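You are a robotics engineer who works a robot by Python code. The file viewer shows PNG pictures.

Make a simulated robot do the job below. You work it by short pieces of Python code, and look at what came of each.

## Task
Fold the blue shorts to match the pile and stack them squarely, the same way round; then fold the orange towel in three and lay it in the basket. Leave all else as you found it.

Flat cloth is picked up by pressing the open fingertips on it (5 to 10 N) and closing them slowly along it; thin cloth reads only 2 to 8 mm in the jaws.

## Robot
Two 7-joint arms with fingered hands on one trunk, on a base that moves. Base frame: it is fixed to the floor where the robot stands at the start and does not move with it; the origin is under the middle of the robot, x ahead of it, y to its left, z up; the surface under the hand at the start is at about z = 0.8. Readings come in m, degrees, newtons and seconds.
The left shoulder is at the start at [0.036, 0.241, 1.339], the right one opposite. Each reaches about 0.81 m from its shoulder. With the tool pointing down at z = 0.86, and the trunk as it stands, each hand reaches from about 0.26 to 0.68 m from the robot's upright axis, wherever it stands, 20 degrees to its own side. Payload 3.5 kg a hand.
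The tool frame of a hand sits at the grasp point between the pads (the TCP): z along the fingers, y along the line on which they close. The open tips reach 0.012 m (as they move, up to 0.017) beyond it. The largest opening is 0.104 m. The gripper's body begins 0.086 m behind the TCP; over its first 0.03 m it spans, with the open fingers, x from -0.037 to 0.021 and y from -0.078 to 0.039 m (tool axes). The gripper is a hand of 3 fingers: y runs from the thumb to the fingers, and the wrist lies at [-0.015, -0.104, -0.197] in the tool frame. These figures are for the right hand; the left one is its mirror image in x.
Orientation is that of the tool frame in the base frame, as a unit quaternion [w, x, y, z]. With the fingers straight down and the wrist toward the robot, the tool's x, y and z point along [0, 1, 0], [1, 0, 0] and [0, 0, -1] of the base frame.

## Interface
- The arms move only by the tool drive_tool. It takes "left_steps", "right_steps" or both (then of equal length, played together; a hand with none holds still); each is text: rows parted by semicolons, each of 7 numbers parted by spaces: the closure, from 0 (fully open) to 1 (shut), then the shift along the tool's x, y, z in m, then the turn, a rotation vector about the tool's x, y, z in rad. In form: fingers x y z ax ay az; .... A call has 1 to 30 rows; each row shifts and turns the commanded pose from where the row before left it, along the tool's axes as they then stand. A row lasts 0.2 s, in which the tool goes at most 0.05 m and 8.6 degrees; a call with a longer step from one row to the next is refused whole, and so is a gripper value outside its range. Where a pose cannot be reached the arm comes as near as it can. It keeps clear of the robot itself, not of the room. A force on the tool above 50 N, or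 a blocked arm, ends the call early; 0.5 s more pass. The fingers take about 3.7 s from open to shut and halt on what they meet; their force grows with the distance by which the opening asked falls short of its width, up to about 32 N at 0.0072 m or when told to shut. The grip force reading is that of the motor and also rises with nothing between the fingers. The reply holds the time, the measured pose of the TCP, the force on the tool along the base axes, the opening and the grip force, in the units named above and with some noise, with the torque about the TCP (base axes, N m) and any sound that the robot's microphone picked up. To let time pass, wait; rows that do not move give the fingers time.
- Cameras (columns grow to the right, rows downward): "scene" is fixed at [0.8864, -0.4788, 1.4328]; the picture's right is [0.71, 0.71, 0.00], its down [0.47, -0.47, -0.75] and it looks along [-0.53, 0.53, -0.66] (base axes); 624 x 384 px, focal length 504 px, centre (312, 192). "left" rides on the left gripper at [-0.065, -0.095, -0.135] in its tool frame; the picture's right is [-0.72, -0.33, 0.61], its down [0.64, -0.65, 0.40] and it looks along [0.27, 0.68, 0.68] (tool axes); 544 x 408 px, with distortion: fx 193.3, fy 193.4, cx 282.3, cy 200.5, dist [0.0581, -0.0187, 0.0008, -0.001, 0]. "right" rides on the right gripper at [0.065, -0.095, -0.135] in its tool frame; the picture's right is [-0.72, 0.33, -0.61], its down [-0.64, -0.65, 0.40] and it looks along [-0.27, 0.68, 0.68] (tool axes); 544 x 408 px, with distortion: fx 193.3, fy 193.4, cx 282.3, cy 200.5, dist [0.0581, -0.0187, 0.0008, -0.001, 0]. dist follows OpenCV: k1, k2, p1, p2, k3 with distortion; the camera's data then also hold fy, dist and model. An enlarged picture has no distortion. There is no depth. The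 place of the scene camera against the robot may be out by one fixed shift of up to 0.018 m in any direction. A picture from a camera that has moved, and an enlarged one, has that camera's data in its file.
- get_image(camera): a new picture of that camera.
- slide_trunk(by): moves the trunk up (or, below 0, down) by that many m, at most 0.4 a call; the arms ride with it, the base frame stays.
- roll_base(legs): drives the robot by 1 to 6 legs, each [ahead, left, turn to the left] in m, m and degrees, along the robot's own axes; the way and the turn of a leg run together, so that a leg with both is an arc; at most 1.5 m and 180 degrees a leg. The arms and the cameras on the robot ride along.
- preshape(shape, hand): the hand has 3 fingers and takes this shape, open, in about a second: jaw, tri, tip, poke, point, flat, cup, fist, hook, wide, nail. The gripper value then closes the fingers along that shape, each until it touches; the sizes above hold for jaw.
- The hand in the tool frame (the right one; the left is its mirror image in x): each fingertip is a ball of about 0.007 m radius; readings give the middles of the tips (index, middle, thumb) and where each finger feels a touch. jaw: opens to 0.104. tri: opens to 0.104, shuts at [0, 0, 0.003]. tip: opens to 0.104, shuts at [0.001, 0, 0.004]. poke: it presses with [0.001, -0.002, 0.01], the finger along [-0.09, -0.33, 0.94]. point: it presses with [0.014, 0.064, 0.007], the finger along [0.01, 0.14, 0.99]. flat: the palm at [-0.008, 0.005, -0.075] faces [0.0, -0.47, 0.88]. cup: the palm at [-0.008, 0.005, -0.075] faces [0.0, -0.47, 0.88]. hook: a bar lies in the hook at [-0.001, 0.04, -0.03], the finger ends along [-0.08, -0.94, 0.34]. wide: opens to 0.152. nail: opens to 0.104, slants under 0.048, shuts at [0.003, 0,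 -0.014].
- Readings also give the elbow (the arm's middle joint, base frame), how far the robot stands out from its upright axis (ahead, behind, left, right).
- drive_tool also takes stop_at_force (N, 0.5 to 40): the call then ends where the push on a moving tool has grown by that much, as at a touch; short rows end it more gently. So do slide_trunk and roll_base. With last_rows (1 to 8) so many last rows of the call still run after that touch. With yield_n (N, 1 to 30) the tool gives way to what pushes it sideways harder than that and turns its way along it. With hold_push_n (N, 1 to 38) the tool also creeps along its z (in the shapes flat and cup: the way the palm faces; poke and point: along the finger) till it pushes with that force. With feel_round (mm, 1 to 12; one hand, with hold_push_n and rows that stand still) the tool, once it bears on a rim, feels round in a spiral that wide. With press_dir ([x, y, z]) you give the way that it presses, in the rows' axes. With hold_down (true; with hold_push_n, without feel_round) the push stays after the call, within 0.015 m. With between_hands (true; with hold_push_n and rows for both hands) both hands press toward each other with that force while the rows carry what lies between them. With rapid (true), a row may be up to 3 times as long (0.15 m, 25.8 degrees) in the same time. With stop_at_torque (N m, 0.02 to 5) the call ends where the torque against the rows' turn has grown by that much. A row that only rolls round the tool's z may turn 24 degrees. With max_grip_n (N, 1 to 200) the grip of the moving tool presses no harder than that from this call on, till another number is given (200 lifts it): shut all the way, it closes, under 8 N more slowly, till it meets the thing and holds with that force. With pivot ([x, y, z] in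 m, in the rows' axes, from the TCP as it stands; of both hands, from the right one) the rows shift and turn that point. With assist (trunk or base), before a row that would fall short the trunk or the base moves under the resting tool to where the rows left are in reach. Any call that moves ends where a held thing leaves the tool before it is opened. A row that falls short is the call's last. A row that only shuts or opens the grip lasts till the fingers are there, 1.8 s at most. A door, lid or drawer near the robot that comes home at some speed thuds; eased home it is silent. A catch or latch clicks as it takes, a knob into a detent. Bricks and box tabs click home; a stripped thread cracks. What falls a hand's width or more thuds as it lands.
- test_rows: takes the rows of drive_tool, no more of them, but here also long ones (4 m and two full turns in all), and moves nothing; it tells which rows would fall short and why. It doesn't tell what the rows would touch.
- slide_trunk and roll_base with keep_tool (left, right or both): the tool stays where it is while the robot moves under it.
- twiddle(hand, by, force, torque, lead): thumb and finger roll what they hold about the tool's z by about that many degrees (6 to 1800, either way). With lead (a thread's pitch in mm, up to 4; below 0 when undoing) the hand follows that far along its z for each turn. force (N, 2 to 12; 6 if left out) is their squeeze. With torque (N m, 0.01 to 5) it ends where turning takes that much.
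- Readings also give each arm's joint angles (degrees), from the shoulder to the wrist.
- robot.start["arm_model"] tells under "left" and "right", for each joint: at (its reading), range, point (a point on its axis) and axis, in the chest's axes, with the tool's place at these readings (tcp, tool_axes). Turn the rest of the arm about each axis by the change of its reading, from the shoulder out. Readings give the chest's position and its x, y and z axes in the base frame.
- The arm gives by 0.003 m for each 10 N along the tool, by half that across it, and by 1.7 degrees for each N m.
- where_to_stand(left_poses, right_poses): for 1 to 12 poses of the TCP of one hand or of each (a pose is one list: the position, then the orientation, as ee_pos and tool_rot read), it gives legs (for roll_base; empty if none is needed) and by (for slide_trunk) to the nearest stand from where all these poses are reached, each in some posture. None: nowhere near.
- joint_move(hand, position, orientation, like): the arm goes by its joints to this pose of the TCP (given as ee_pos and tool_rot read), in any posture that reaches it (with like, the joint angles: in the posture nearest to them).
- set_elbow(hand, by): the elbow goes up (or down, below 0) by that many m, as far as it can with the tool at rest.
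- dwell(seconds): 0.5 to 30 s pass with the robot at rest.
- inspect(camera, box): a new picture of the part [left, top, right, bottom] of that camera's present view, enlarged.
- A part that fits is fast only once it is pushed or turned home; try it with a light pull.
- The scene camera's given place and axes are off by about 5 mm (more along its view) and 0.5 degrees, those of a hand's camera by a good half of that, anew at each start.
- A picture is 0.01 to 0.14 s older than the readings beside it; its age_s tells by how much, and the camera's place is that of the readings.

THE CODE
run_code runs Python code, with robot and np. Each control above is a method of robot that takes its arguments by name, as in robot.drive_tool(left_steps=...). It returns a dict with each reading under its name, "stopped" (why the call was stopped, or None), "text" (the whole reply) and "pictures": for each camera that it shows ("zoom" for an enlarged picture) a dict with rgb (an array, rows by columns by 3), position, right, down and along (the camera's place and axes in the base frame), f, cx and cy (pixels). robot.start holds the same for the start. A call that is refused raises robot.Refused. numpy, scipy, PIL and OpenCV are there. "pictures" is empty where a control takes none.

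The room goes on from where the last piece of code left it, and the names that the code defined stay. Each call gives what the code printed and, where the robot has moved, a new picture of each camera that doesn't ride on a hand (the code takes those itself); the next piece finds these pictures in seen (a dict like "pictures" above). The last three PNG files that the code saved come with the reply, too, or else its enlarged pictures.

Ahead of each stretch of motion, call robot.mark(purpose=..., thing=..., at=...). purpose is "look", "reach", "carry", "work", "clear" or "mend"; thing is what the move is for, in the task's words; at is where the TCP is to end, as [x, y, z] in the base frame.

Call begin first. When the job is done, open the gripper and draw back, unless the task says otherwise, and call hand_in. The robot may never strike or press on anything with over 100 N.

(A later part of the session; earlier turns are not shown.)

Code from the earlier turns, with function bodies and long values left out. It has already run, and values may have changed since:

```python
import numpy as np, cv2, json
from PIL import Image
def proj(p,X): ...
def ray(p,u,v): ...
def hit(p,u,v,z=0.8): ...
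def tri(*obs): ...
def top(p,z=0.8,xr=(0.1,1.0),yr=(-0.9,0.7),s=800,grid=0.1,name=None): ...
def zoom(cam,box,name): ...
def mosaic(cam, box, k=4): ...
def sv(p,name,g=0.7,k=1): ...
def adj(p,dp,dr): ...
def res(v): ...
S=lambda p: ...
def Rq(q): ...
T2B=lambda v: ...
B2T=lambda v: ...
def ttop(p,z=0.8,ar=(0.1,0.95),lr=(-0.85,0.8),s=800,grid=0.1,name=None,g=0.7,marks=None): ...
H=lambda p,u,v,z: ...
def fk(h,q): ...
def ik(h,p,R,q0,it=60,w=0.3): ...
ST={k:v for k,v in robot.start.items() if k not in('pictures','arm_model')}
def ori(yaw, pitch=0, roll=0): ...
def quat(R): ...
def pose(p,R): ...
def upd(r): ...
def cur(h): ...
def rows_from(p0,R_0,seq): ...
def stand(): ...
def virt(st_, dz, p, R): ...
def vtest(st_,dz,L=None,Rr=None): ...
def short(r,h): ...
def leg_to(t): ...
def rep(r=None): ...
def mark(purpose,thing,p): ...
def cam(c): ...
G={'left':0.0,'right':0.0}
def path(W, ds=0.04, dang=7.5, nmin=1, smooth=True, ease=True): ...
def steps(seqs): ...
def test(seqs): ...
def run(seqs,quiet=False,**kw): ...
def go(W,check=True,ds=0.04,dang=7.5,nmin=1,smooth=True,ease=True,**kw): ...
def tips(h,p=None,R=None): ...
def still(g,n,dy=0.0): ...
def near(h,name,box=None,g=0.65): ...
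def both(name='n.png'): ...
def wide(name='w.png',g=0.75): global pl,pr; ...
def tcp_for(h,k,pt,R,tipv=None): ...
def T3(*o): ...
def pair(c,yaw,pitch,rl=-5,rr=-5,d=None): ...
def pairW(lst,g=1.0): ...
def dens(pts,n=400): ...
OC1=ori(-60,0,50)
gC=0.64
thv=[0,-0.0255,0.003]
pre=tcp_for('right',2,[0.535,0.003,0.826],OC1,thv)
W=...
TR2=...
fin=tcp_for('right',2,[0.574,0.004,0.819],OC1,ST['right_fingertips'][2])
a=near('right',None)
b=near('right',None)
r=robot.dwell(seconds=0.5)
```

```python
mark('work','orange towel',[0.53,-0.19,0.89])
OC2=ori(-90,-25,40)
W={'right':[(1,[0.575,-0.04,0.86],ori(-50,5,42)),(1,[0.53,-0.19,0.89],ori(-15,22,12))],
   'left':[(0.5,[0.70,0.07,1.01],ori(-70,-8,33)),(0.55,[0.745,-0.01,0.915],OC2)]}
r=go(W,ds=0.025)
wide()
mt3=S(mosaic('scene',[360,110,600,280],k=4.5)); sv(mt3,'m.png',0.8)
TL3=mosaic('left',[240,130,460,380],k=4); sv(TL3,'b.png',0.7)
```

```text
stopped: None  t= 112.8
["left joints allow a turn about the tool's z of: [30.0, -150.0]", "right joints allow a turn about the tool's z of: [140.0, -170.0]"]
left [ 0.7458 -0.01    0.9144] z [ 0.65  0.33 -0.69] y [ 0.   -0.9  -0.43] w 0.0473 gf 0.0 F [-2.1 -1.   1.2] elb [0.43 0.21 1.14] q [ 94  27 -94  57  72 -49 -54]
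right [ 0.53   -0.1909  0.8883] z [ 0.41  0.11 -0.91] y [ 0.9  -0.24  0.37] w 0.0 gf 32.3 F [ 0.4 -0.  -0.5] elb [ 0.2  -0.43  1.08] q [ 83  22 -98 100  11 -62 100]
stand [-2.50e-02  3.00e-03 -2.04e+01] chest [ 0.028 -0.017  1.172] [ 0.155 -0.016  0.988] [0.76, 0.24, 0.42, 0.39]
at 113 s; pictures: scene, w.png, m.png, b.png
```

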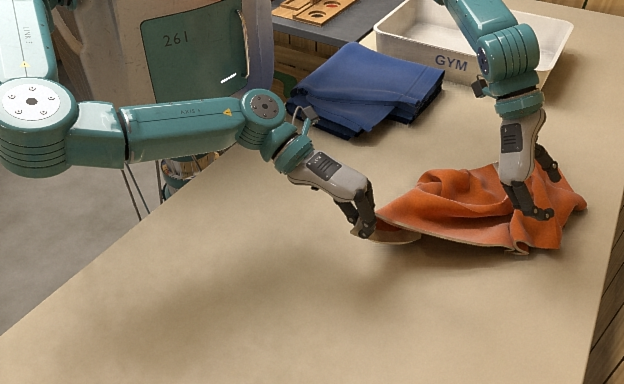

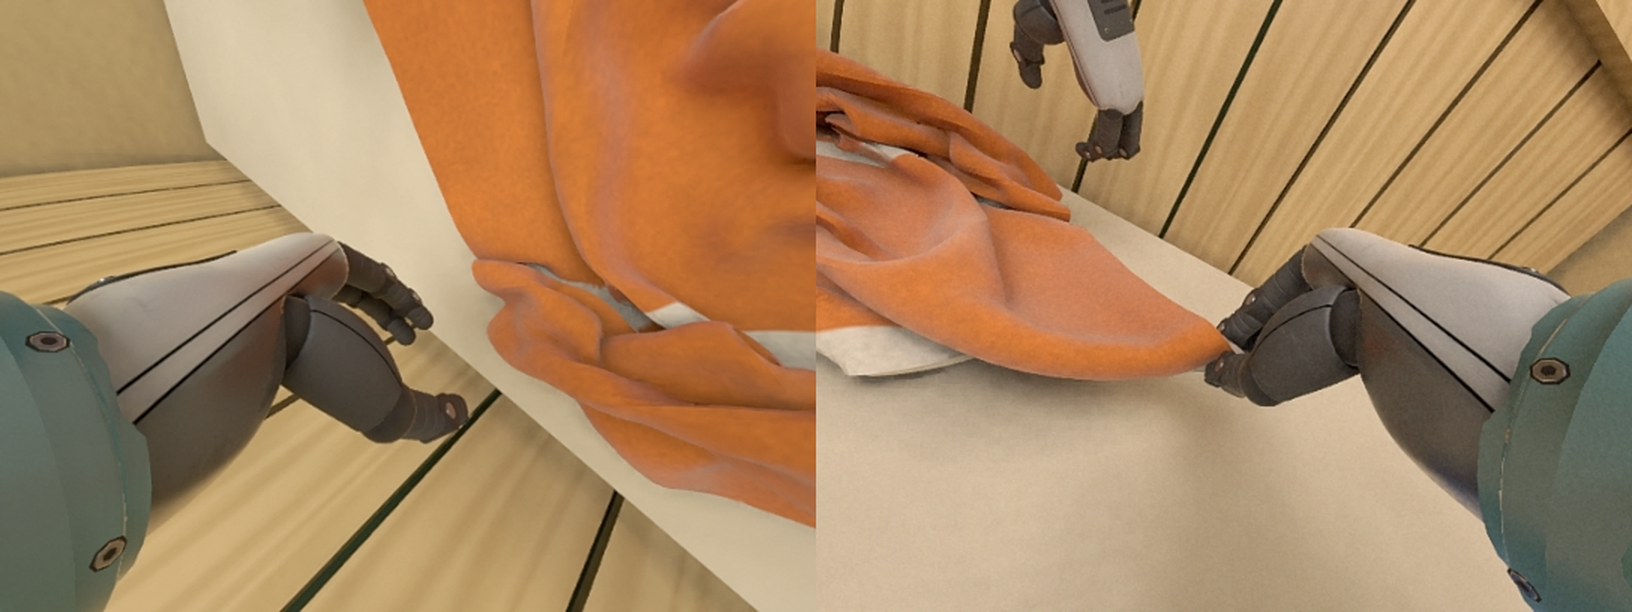

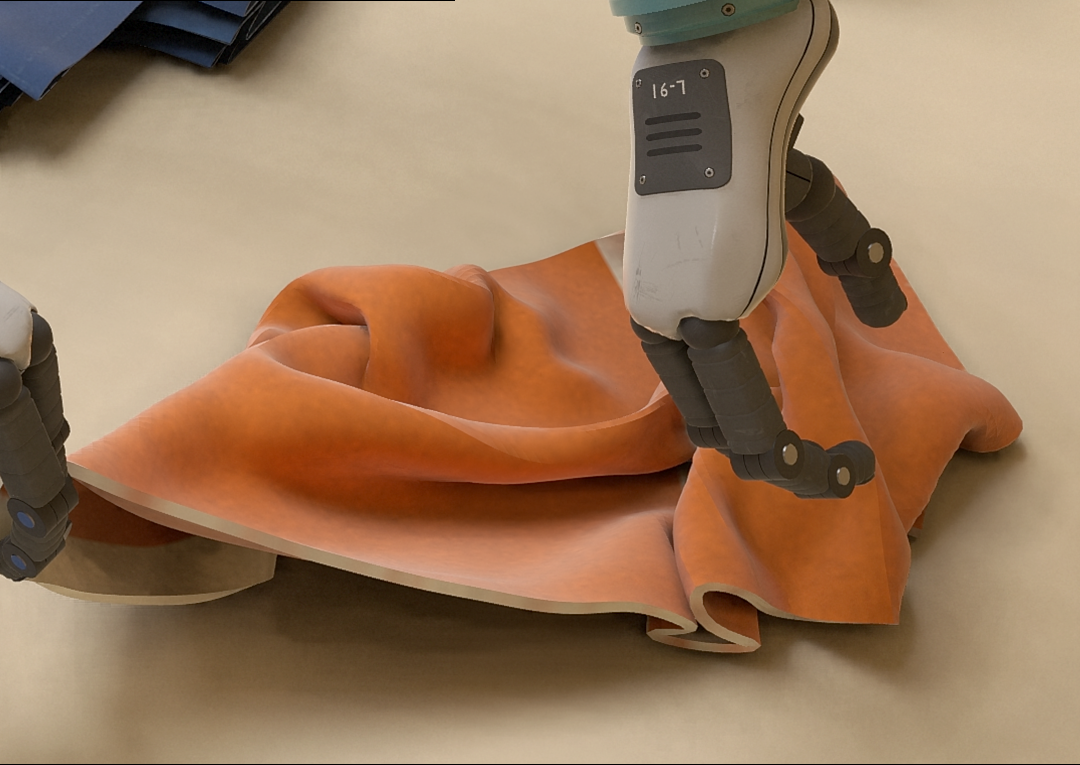

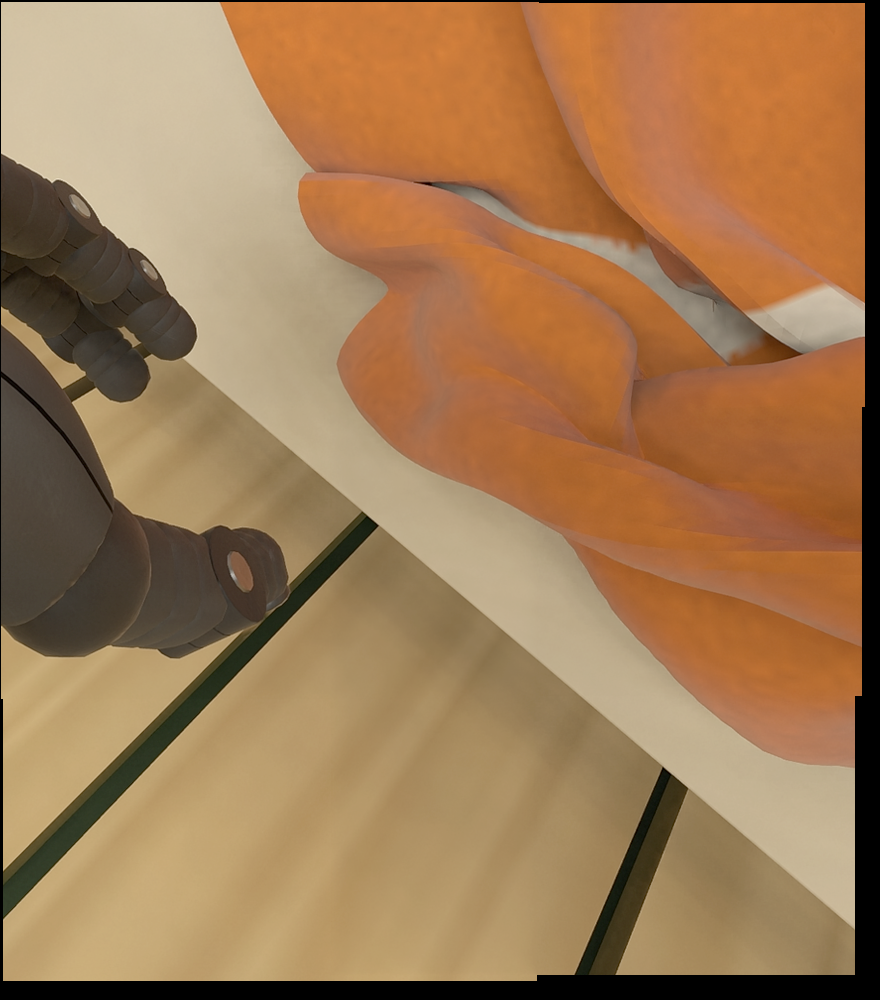

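```python
TR3=mosaic('right',[100,70,230,170],k=6); sv(TR3,'a.png',0.7,1.3)
mt4=S(mosaic('scene',[490,195,590,265],k=6)); sv(mt4,'m.png',0.7,1.7)
for z in [0.80,0.81,0.82,0.83,0.84]:
    X=hit(mt3,899,623,z); print(z,B2T(X).round(3),proj(TR3,X)*1.3,proj(TL3,X))
for z in [0.81,0.82,0.83,0.84]:
    X=hit(mt3,712,588,z); print('loop',z,B2T(X).round(3),proj(TR3,X)*1.3,proj(TL3,X))
```

```text
0.8 [0.796 0.016 0.8  ] [387.26117806 488.63425102] [446.76693822 406.29407683]
0.81 [0.795 0.004 0.81 ] [445.81540786 477.62578746] [405.09355089 397.80583452]
0.82 [ 0.794 -0.007  0.82 ] [504.73287129 466.54903432] [362.96026432 389.22391766]
0.83 [ 0.793 -0.018  0.83 ] [564.01695877 455.40335417] [320.35942324 380.54676698]
0.84 [ 0.792 -0.029  0.84 ] [623.67110304 444.18810165] [277.28320152 371.77278841]
loop 0.81 [ 0.732 -0.013  0.81 ] [395.94447099 591.7432271 ] [430.20812872 223.08687002]
loop 0.82 [ 0.732 -0.024  0.82 ] [464.29414844 577.31356244] [381.88773737 215.45127291]
loop 0.83 [ 0.732 -0.035  0.83 ] [532.79891869 562.85115531] [333.18013032 207.75448791]
loop 0.84 [ 0.732 -0.046  0.84 ] [601.45931023 548.35589414] [284.08063442 199.99577656]
at 113 s; pictures: a.png, m.png
```

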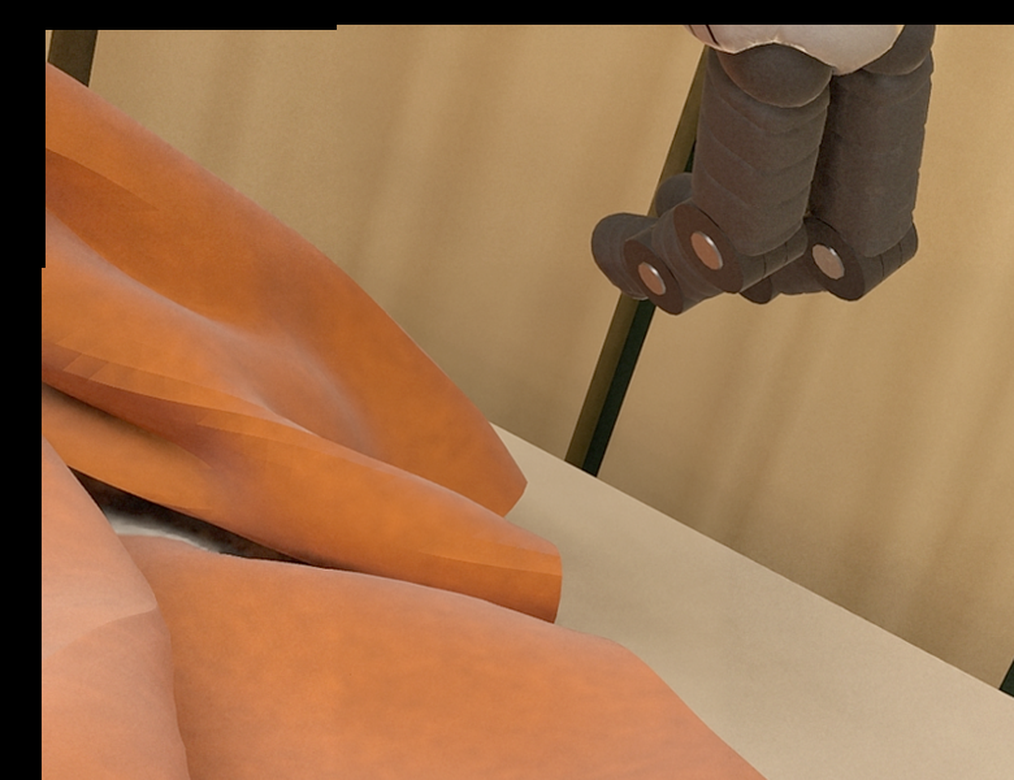

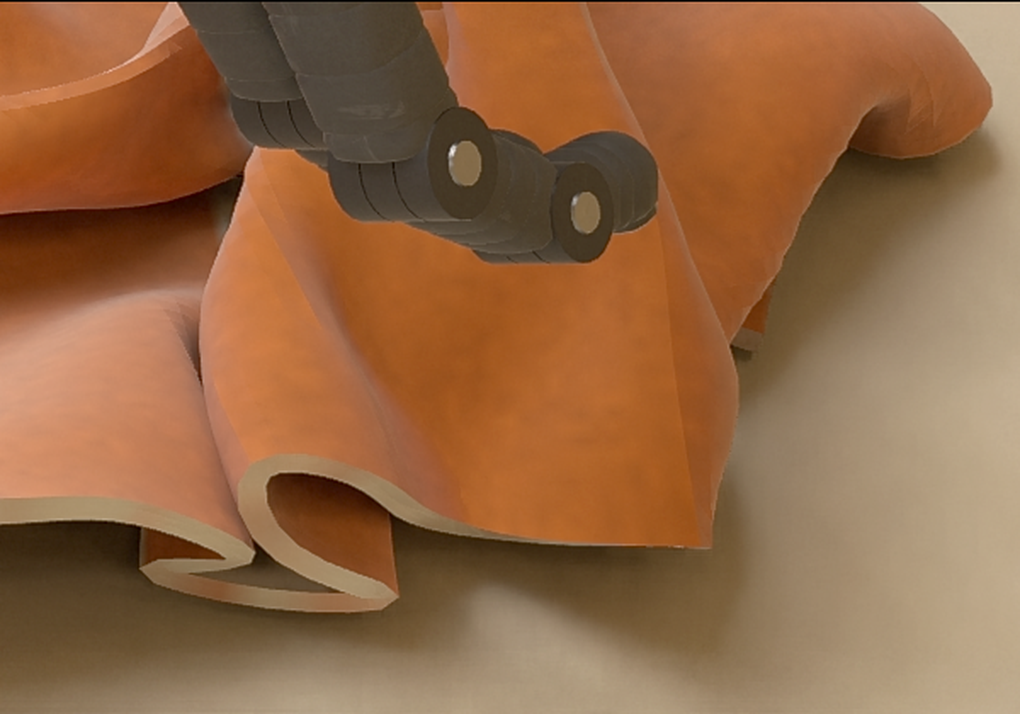

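```python
pL_,RL_=cur('left')
def toolpt(p,u,v,xv):
    d=B2T(ray(p,u,v)); o=B2T(p['position']); 
    o_=RL_.T@(o-pL_); d_=RL_.T@d; t=(xv-o_[0])/d_[0]; q=o_+t*d_
    return q.round(4),(pL_+RL_@q).round(4)
print('index DIP',toolpt(TR3,650/1.3,276/1.3,-0.013)); print('index PIP',toolpt(TR3,706/1.3,249/1.3,-0.013))
print('mid DIP',toolpt(mt4,585/1.7,212/1.7,0.019)); print('mid PIP',toolpt(mt4,465/1.7,162/1.7,0.019))
print('index DIP (hand cam)',toolpt(TL3,148,270,-0.013),toolpt(TL3,78,205,-0.013)); print('thumb IP',toolpt(TL3,238,572,-0.008))
print(ST['left_fingertips'],tips('left').round(4))
T3((mt4,711/1.7,548/1.7),(TR3,527/1.3,483/1.3))
for pt,rl in [(-25,40),(-15,35),(-15,45),(-5,40)]:
    R_=ori(-90,pt,rl)
    s=path({'left':[(0.55,[0.772,-0.015,0.87],R_),(0.55,[0.775,-0.01,0.828],R_)]}); print(pt,rl,test(s)[:120])
```

```text
index DIP (array([-0.013 ,  0.0336, -0.0039]), array([ 0.7335, -0.0381,  0.8951]))
index PIP (array([-0.013 ,  0.0374, -0.0259]), array([ 0.7193, -0.0488,  0.9086]))
mid DIP (array([ 0.019 ,  0.0394, -0.0061]), array([ 0.7566, -0.0528,  0.9129]))
mid PIP (array([ 0.019 ,  0.0479, -0.0329]), array([ 0.7393, -0.0693,  0.9277]))
index DIP (hand cam) (array([-0.013 ,  0.0366, -0.011 ]), array([ 0.729 , -0.0431,  0.8987])) (array([-0.013 ,  0.0466, -0.032 ]), array([ 0.7154, -0.0591,  0.9089]))
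thumb IP (array([-0.008 , -0.0426, -0.0202]), array([0.7266, 0.0241, 0.9418]))
[[-0.0065, 0.0308, 0.0038], [0.0108, 0.0308, 0.0041], [0.0001, -0.0315, 0.0032]] [[ 0.7434 -0.0348  0.8948]
 [ 0.7568 -0.0394  0.9047]
 [ 0.7479  0.0195  0.9257]]
[ 0.7936 -0.0111  0.8206] [array([-3.9,  6.5]), array([-2.7, -6.6])]
-25 40 every row is in reach
-15 35 every row is in reach
-15 45 every row is in reach
-5 40 every row is in reach
at 113 s; pictures: scene
```

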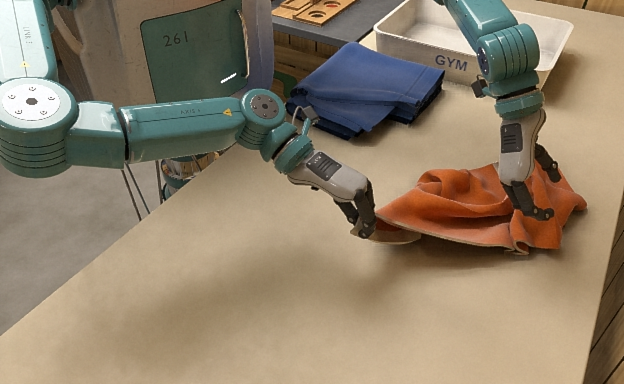

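```python
def tipv(g,k): 
    hw=(0.104*(1-g)+0.014)/2
    return [[-0.006,hw,0.004],[0.011,hw,0.004],[0,-hw,0.003]][k]
def scoop(R_,g=0.38):
    f=lambda pt,gg: (gg,tcp_for('left',0,pt,R_,tipv(gg,0)),R_)
    return [f([0.772,-0.040,0.85],g),f([0.775,-0.036,0.812],g),f([0.776,-0.018,0.8095],g),f([0.776,0.005,0.810],g),f([0.776,0.007,0.830],g)],[f([0.776,0.007,0.833],0.7),f([0.776,0.007,0.836],1.0)]
for yw,pt,rl in [(-90,-35,38),(-80,-35,38),(-80,-30,35),(-90,-30,40),(-80,-30,40),(-75,-25,35),(-90,-25,40)]:
    R_=ori(yw,pt,rl); w1,w2=scoop(R_)
    s=path({'left':w1+w2},ds=0.015); print(yw,pt,rl,len(s['left']),test(s)[:120])
```

```text
-90 -35 38 22 left hand would fall short: row 4, 5, 6 (row 4: the arm is stretched; short by 0.004 m and 1.0 degrees; the last pose is
-80 -35 38 22 left hand would fall short: row 4, 5, 6 (row 4: the arm is stretched; short by 0.011 m and 3.0 degrees; the last pose is
-80 -30 35 22 left hand would fall short: row 4, 5, 6 (row 4: the arm is stretched; short by 0.009 m and 2.0 degrees; the last pose is
-90 -30 40 22 every row is in reach
-80 -30 40 22 every row is in reach
-75 -25 35 22 left hand would fall short: row 5, 6 (row 5: the arm is stretched; short by 0.008 m and 0.0 degrees; the last pose is in
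-90 -25 40 22 every row is in reach
at 113 s; pictures: scene
```

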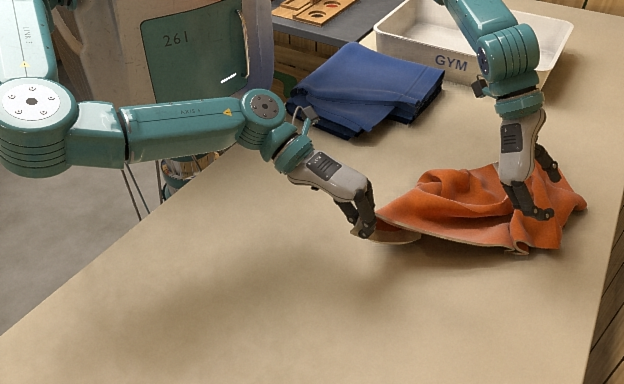

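```python
OC2=ori(-88,-31,40); w1,w2=scoop(OC2)
mark('reach','orange towel',w1[-1][1])
r=go({'left':w1},ds=0.013)
print(tips('left').round(3))
mt4=S(mosaic('scene',[480,170,600,265],k=6)); sv(mt4,'m.png',0.7,1.4)
sv(mosaic('left',[230,150,400,320],k=5),'b.png',0.7)
sv(mosaic('right',[100,70,230,170],k=6),'a.png',0.7,1.3)
```

```text
stopped: None  t= 116.1
["left joints allow a turn about the tool's z of: [10.0, -120.0]"]
left [0.7769 0.0373 0.8564] z [ 0.63  0.41 -0.66] y [ 0.03 -0.86 -0.51] w 0.0643 gf 0.1 F [-2.2 -0.6  0.9] elb [0.43 0.18 1.11] q [ 88  22 -94  38  76 -45 -67]
right [ 0.5303 -0.1908  0.8882] z [ 0.41  0.12 -0.9 ] y [ 0.9  -0.24  0.37] w 0.0 gf 31.7 F [ 0.7 -0.7 -0.7] elb [ 0.2  -0.43  1.08] q [ 83  22 -98 100  11 -62 100]
stand [-2.50e-02  3.00e-03 -2.04e+01] chest [ 0.029 -0.017  1.172] [ 0.156 -0.016  0.988] [0.78, 0.24, 0.38, 0.38]
[[0.775 0.007 0.83 ]
 [0.789 0.001 0.839]
 [0.778 0.073 0.876]]
at 116 s; pictures: scene, m.png, b.png, a.png
```

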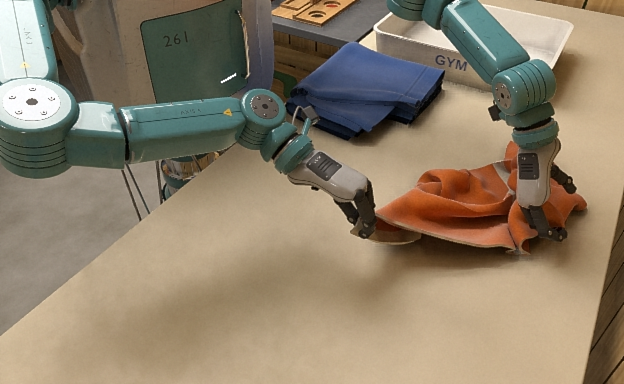

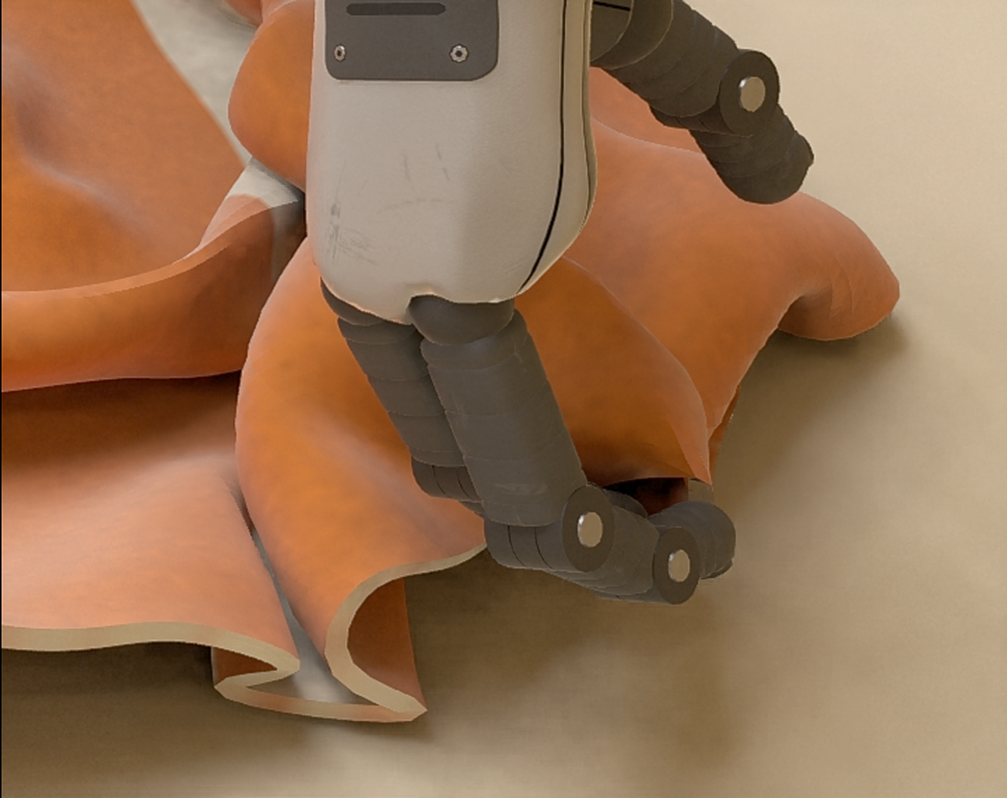

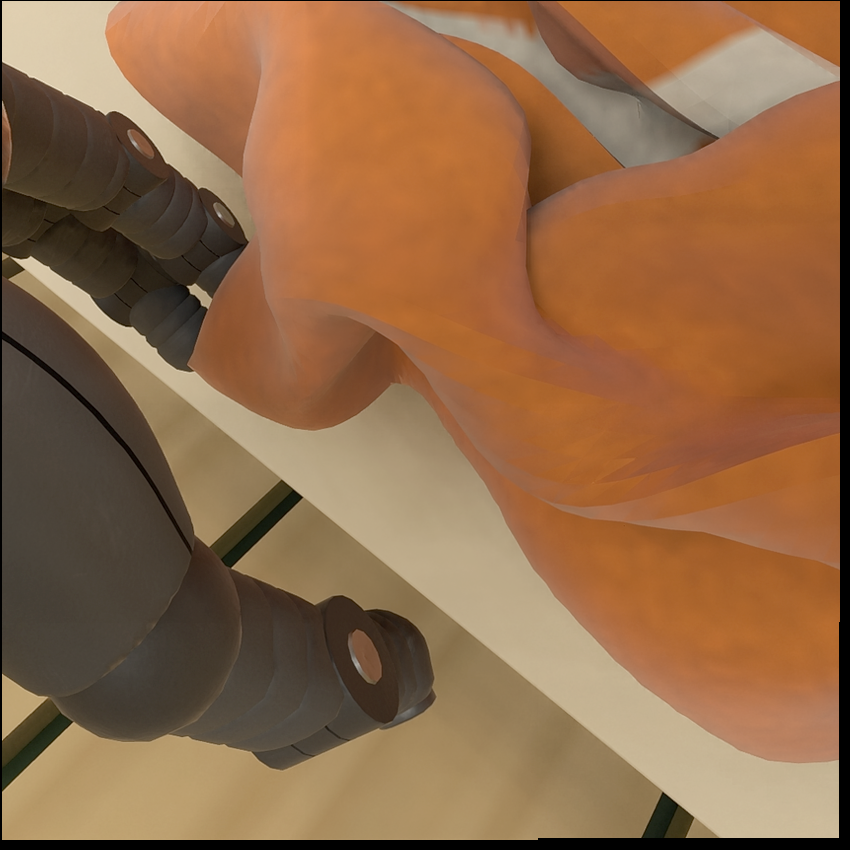

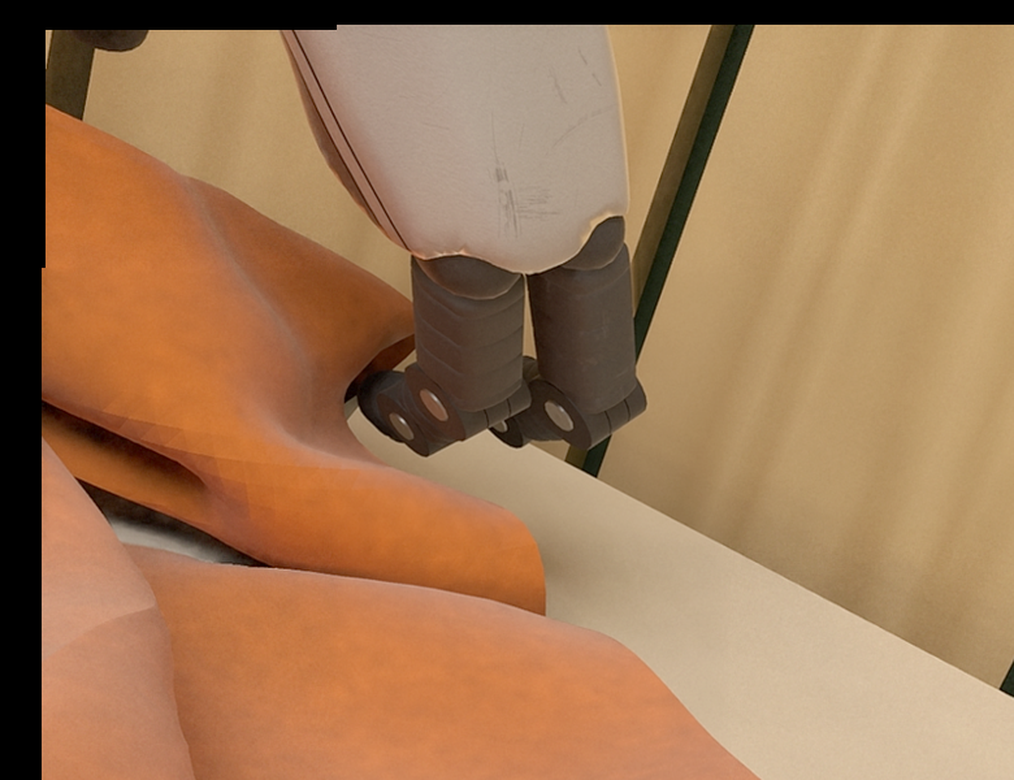

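```python
pL_,RL_=cur('left'); mark('work','orange towel',pL_)
r=robot.drive_tool(left_steps=still((0.38,1.0),12,0.012)+'; '+still(1.0,2)); G['left']=1.0; rep(r)
print(tips('left').round(3))
mt4=S(mosaic('scene',[480,170,600,265],k=6)); sv(mt4,'m.png',0.7,1.4)
sv(mosaic('left',[230,150,400,320],k=5),'b.png',0.7)
sv(mosaic('right',[100,70,230,170],k=6),'a.png',0.7,1.3)
```

```text
stopped: None  t= 121.4
["left joints allow a turn about the tool's z of: [0.0, -120.0]"]
left [0.7771 0.0269 0.8507] z [ 0.63  0.41 -0.66] y [ 0.03 -0.86 -0.51] w 0.0084 gf 31.9 F [-2.1 -0.9  1.4] elb [0.42 0.17 1.11] q [ 87  18 -93  34  77 -45 -69]
right [ 0.5302 -0.1908  0.8882] z [ 0.41  0.12 -0.9 ] y [ 0.9  -0.24  0.37] w 0.0 gf 32.1 F [ 0.7 -0.8 -0.9] elb [ 0.2  -0.43  1.08] q [ 83  22 -98 100  11 -62 100]
stand [-2.50e-02  3.00e-03 -2.04e+01] chest [ 0.029 -0.017  1.172] [ 0.155 -0.016  0.988] [0.77, 0.24, 0.37, 0.38]
[[0.773 0.021 0.839]
 [0.787 0.015 0.849]
 [0.776 0.034 0.852]]
at 121 s; pictures: scene, m.png, b.png, a.png
```

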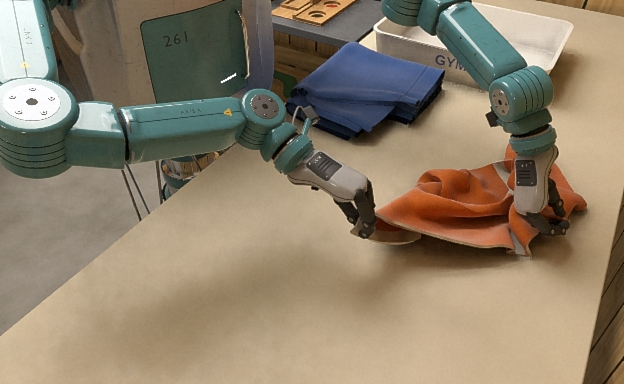

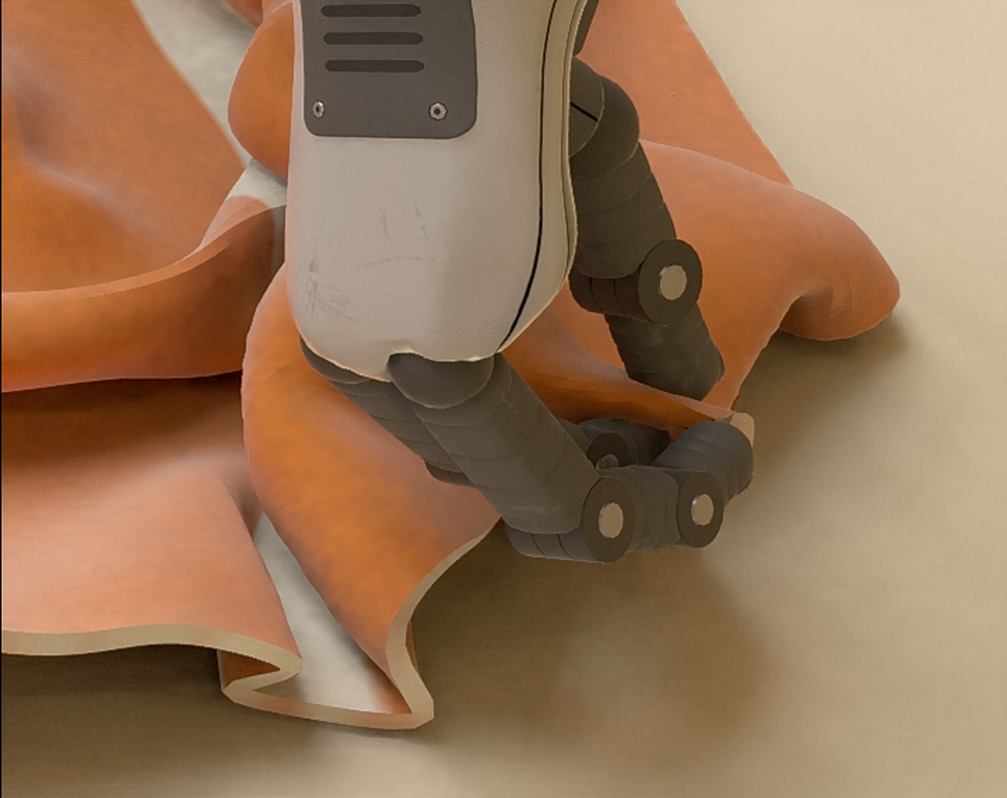

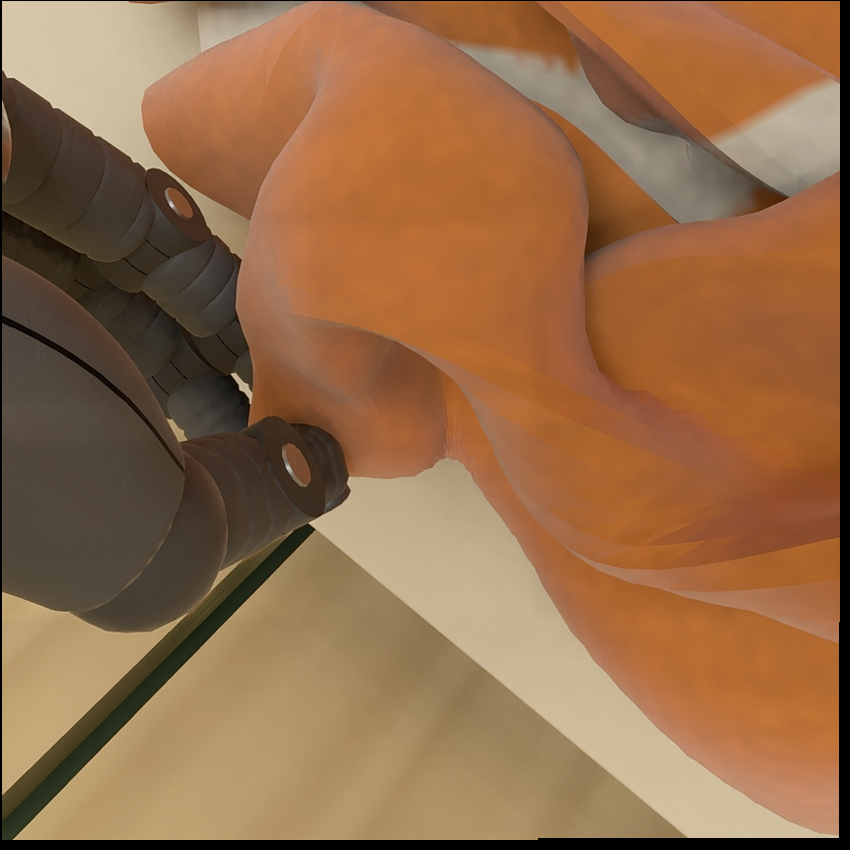

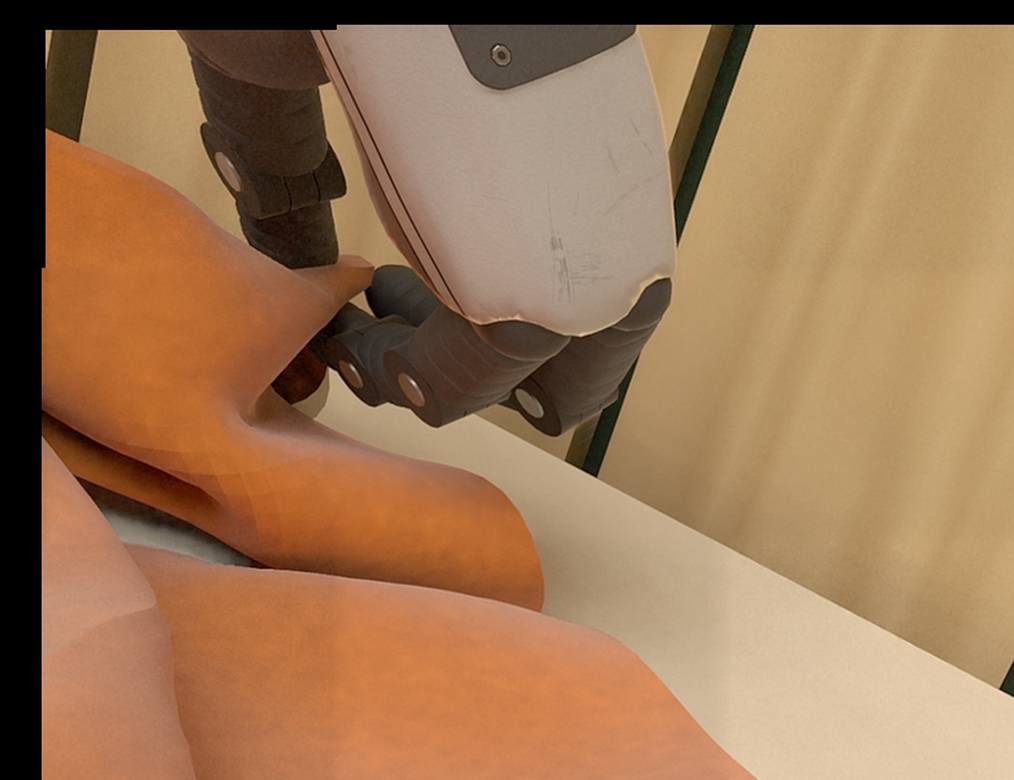

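```python
mark('work','orange towel',[0.57,0.01,1.23])
W={'left':[(1,[0.762,0.03,0.93],ori(-75,-15,35)),(1,[0.68,0.03,1.07],ori(-45,15,20)),(1,[0.575,0.01,1.23],ori(-22,35,0))],
   'right':[(1,[0.52,-0.21,0.95],ori(-16,25,8)),(1,[0.48,-0.29,1.08],ori(-18,30,4)),(1,[0.43,-0.385,1.23],ori(-20,35,0))]}
r=go(W,ds=0.03,dang=6.5)
wide()
m=mosaic('scene',[230,0,624,300],k=3); sv(m,'m.png',0.8)
```

```text
stopped: None  t= 125.3
["left joints allow a turn about the tool's z of: [210.0, -120.0]", "right joints allow a turn about the tool's z of: [110.0, -220.0]"]
left [0.5767 0.0087 1.2301] z [ 0.53 -0.21 -0.82] y [ 0.76 -0.31  0.57] w 0.0011 gf 31.8 F [-0.5 -1.   0.8] elb [0.39 0.35 1.22] q [110  55 -69 122  47 -80  64]
right [ 0.429  -0.3839  1.2306] z [ 0.54 -0.2  -0.82] y [ 0.77 -0.28  0.57] w 0.0 gf 31.5 F [ 1.  -0.1 -1. ] elb [ 0.06 -0.53  1.25] q [119  54 -79 123  48 -80  70]
stand [-2.50e-02  3.00e-03 -2.04e+01] chest [ 0.028 -0.017  1.175] [ 0.152 -0.016  0.988] [0.59, 0.24, 0.54, 0.53]
at 128 s; pictures: scene, w.png, m.png
```

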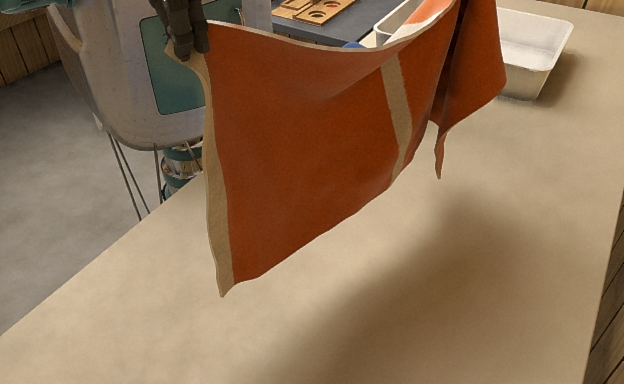

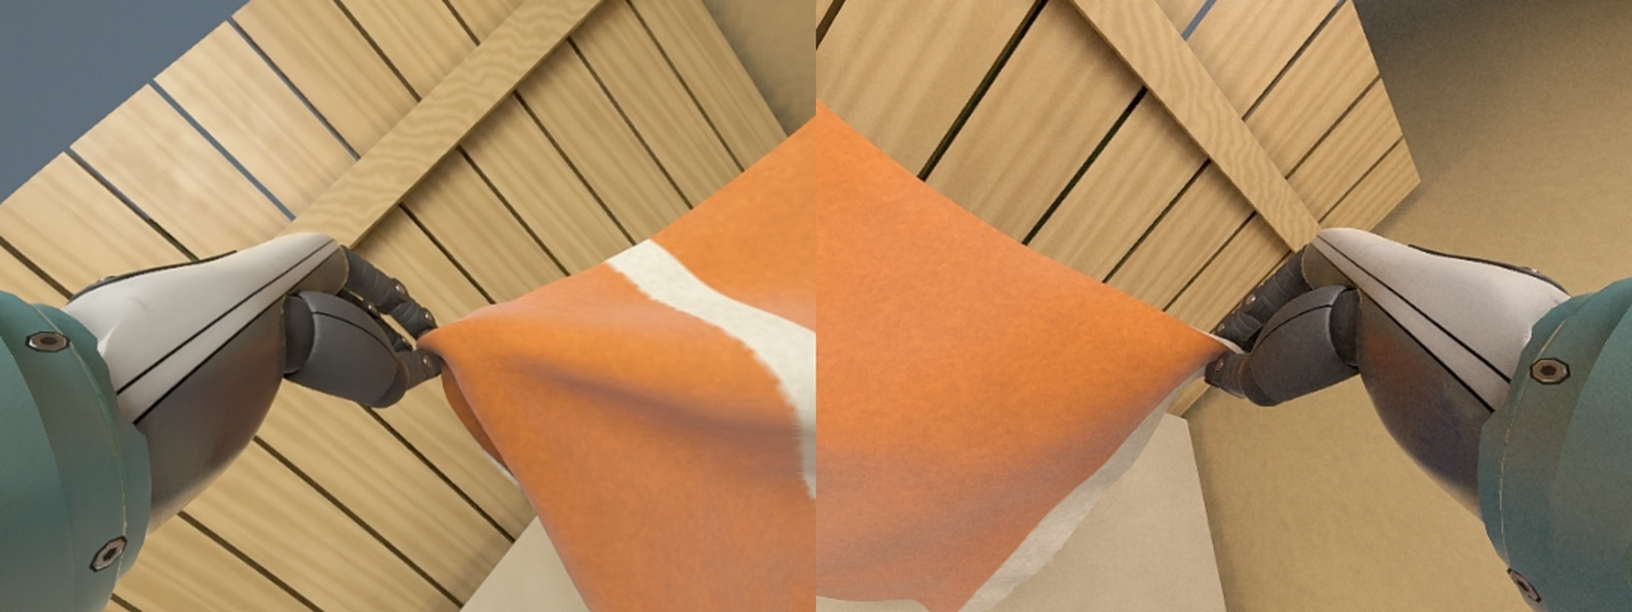

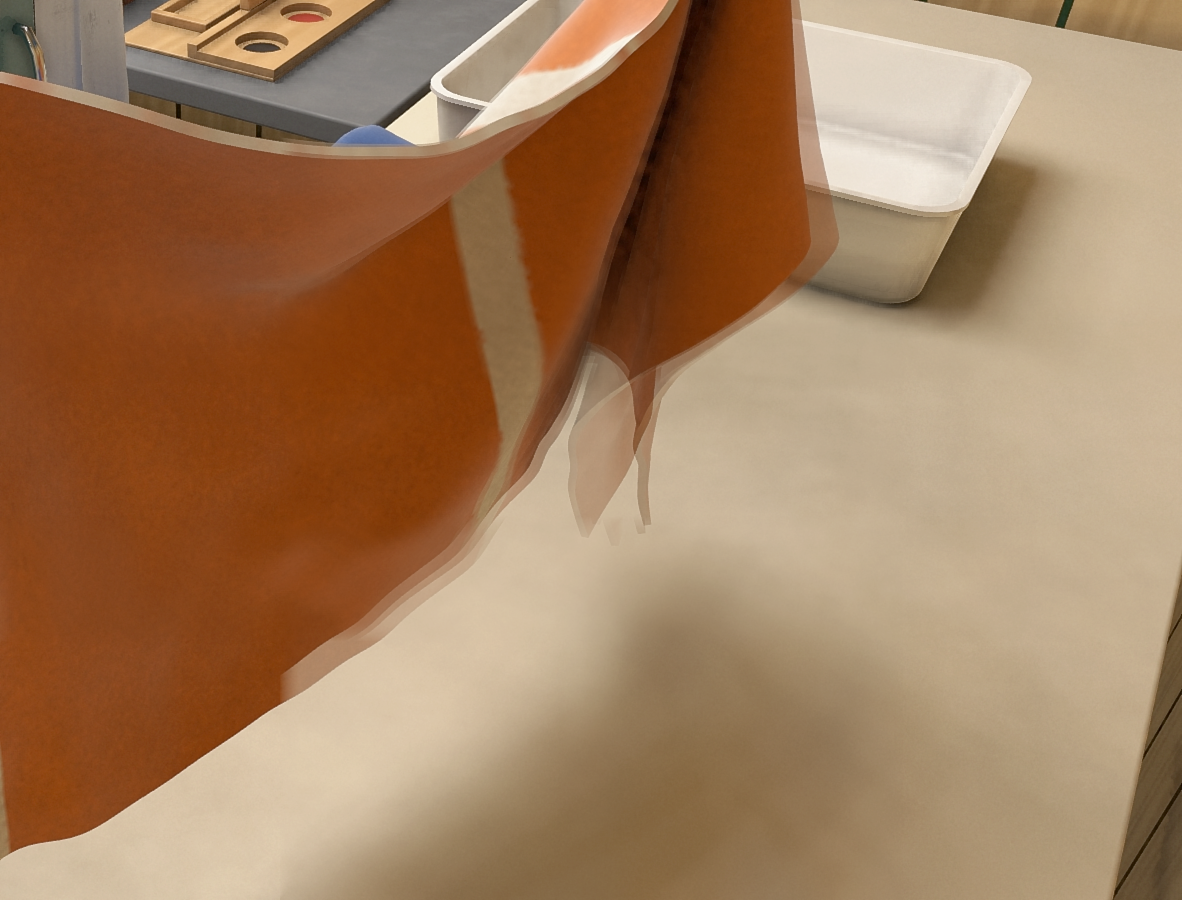

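```python
r=robot.dwell(seconds=1.0); upd(r)
m=S(mosaic('scene',[150,0,540,320],k=3)); sv(m,'m.png',0.6)
sv(mosaic('left',[200,100,544,408],k=2.5),'b.png',0.7)
pLt,_=cur('left'); pRt,_=cur('right')
n_=np.cross(pLt-pRt,[0,0,1]); n_/=np.linalg.norm(n_)
def onplane(p,u,v,off=0):
    d=B2T(ray(p,u,v)); o=B2T(p['position']); t=((pRt-o)@n_+off)/(d@n_); return (o+t*d).round(3)
s_=cam('scene')
for nm,(u,v) in dict(lowR=(222,296),stripe_top=(390,58),stripe_bot=(395,178),tip=(439,178),bulge=(507,87),edge_mid=(330,50)).items(): print(nm,onplane(s_,u,v),onplane(s_,u,v,0.03))
```

```text
lowR [ 0.424 -0.398  0.886] [ 0.447 -0.42   0.927]
stripe_top [ 0.52  -0.142  1.14 ] [ 0.536 -0.184  1.162]
stripe_bot [ 0.535 -0.103  0.925] [ 0.55  -0.148  0.964]
tip [0.576 0.007 0.865] [ 0.588 -0.046  0.908]
bulge [0.626 0.139 0.994] [0.634 0.076 1.027]
edge_mid [ 0.486 -0.234  1.18 ] [ 0.505 -0.268  1.198]
at 133 s; pictures: scene, m.png, b.png
```

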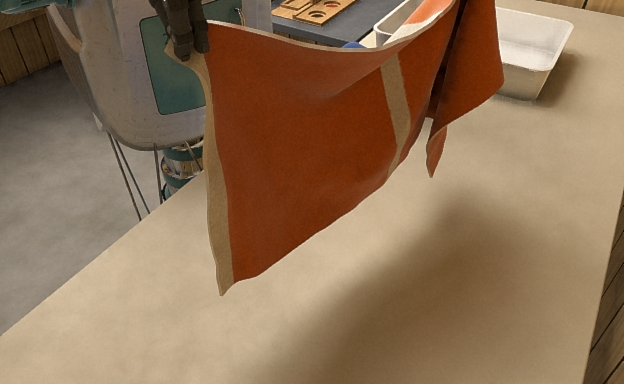

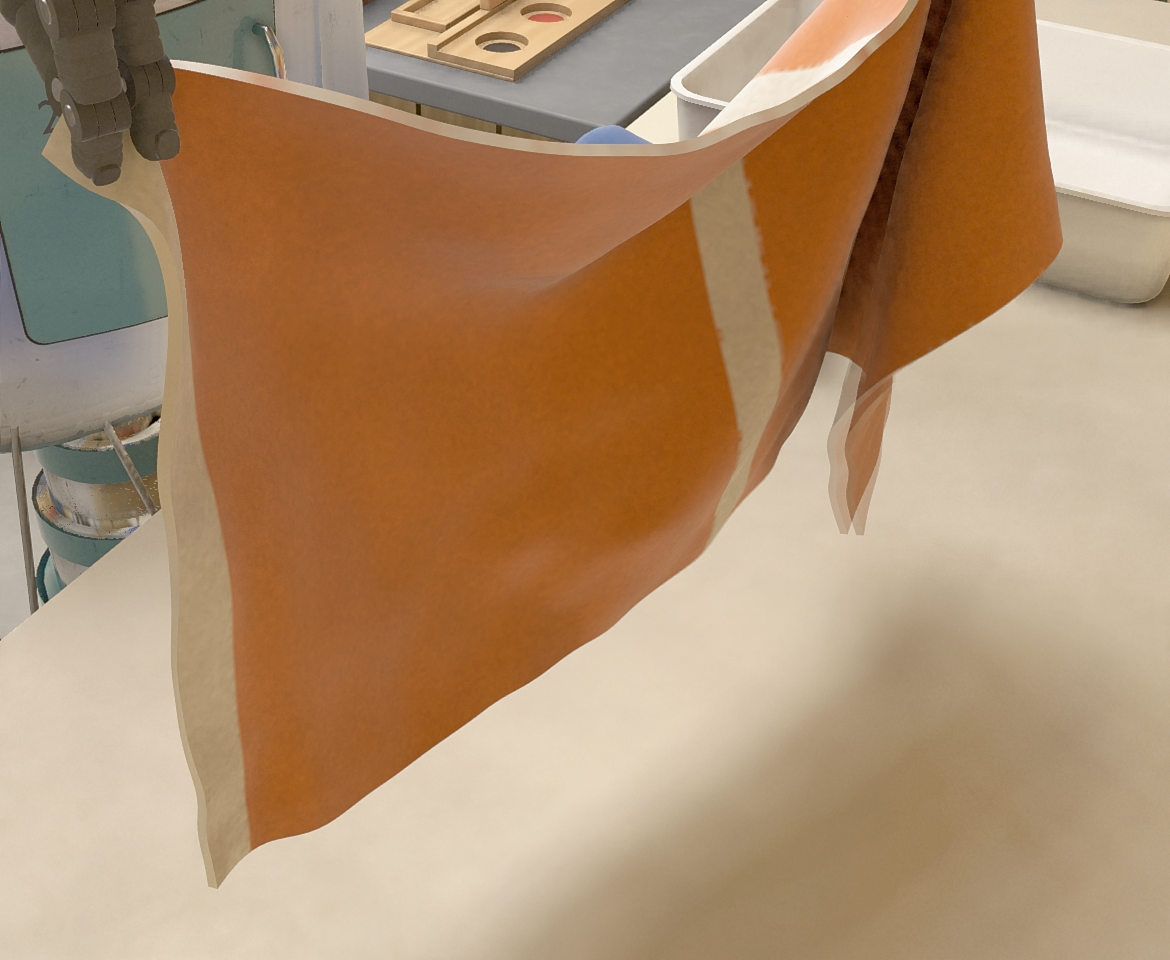

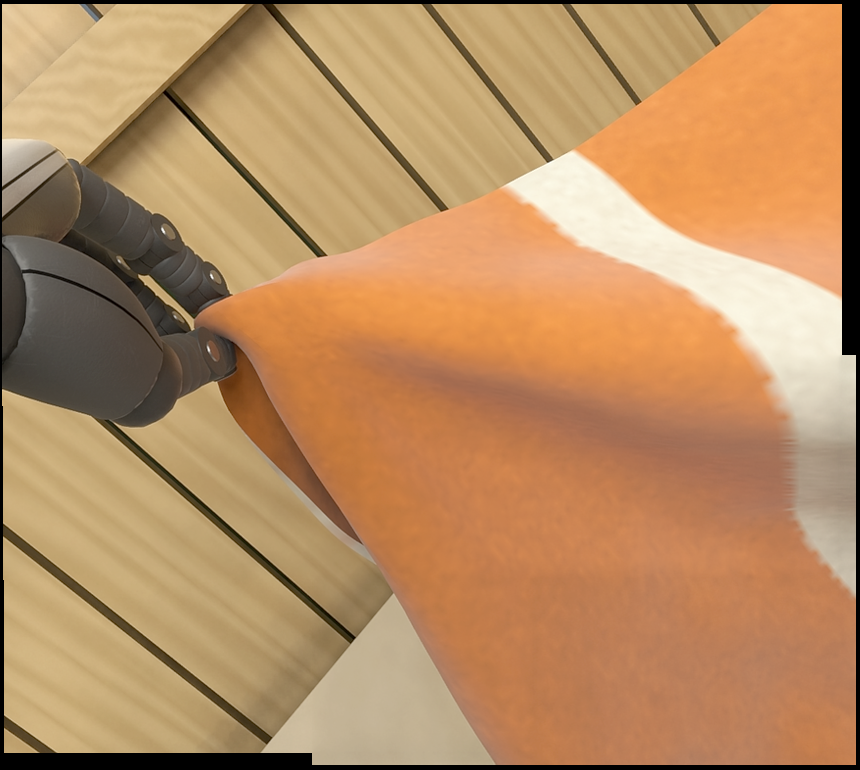

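```python
pl=cam('left'); pr=cam('right'); s_=cam('scene')
def edge_pts(p):
    im=p['rgb'].astype(int); hsv=cv2.cvtColor(p['rgb'],cv2.COLOR_RGB2HSV)
    return hsv
es=[(178,65),(230,71),(280,82),(370,107),(440,130),(520,146),(580,150),(660,149),(700,140),(740,124),(790,102),(830,78),(870,42),(910,3)]
er=dens([((1228-816)/1.5,345/1.5),((1180-816)/1.5,322/1.5),((1100-816)/1.5,281/1.5),((1025-816)/1.5,243/1.5),((920-816)/1.5,180/1.5),((860-816)/1.5,138/1.5),(0,102/1.5)])
el=dens([(440/1.5,326/1.5),(495/1.5,304/1.5),(570/1.5,275/1.5),(610/1.5,259/1.5),(650/1.5,239/1.5),(700/1.5,204/1.5),(745/1.5,168/1.5),(815/1.5,110/1.5)])
for (u,v) in es:
    d=ray(m,u,v); ts=np.linspace(0.3,0.8,1000); X=m['position']+ts[:,None]*d; out=[]
    for p_,E in ((pr,er),(pl,el)):
        uv=np.nan_to_num(proj(p_,X),nan=-999); D=np.linalg.norm(uv[:,None]-E[None],axis=2).min(1); i=D.argmin()
        out.append((B2T(X[i]).round(3).tolist(),round(D[i],1)))
    print((u,v),out)
print(pLt,pRt)
```

```text
(178, 65) [([0.421, -0.348, 1.238], np.float64(0.2)), ([0.546, -0.482, 1.314], np.float64(1774.7))]
(230, 71) [([0.43, -0.334, 1.233], np.float64(0.2)), ([0.554, -0.477, 1.312], np.float64(1774.7))]
(280, 82) [([0.44, -0.323, 1.228], np.float64(0.1)), ([0.561, -0.472, 1.31], np.float64(1774.7))]
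(370, 107) [([0.461, -0.304, 1.217], np.float64(0.3)), ([0.575, -0.463, 1.305], np.float64(1774.7))]
(440, 130) [([0.479, -0.29, 1.208], np.float64(0.1)), ([0.587, -0.457, 1.301], np.float64(1774.7))]
(520, 146) [([0.497, -0.269, 1.198], np.float64(0.3)), ([0.516, -0.302, 1.216], np.float64(87.9))]
(580, 150) [([0.511, -0.251, 1.193], np.float64(0.1)), ([0.508, -0.245, 1.189], np.float64(52.6))]
(660, 149) [([0.528, -0.223, 1.186], np.float64(0.1)), ([0.529, -0.224, 1.187], np.float64(0.3))]
(700, 140) [([0.536, -0.206, 1.184], np.float64(0.2)), ([0.537, -0.207, 1.185], np.float64(0.2))]
(740, 124) [([0.543, -0.186, 1.184], np.float64(0.2)), ([0.543, -0.187, 1.185], np.float64(0.2))]
(790, 102) [([0.554, -0.167, 1.188], np.float64(6.7)), ([0.552, -0.16, 1.185], np.float64(0.2))]
(830, 78) [([0.566, -0.16, 1.197], np.float64(23.8)), ([0.558, -0.137, 1.187], np.float64(0.2))]
(870, 42) [([0.576, -0.154, 1.211], np.float64(44.5)), ([0.564, -0.112, 1.194], np.float64(0.3))]
(910, 3) [([0.587, -0.148, 1.225], np.float64(64.9)), ([0.57, -0.089, 1.203], np.float64(0.3))]
[0.57694653 0.00863458 1.2301    ] [ 0.42918754 -0.3837069   1.2303    ]
at 133 s; pictures: none, as the robot has not moved
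```

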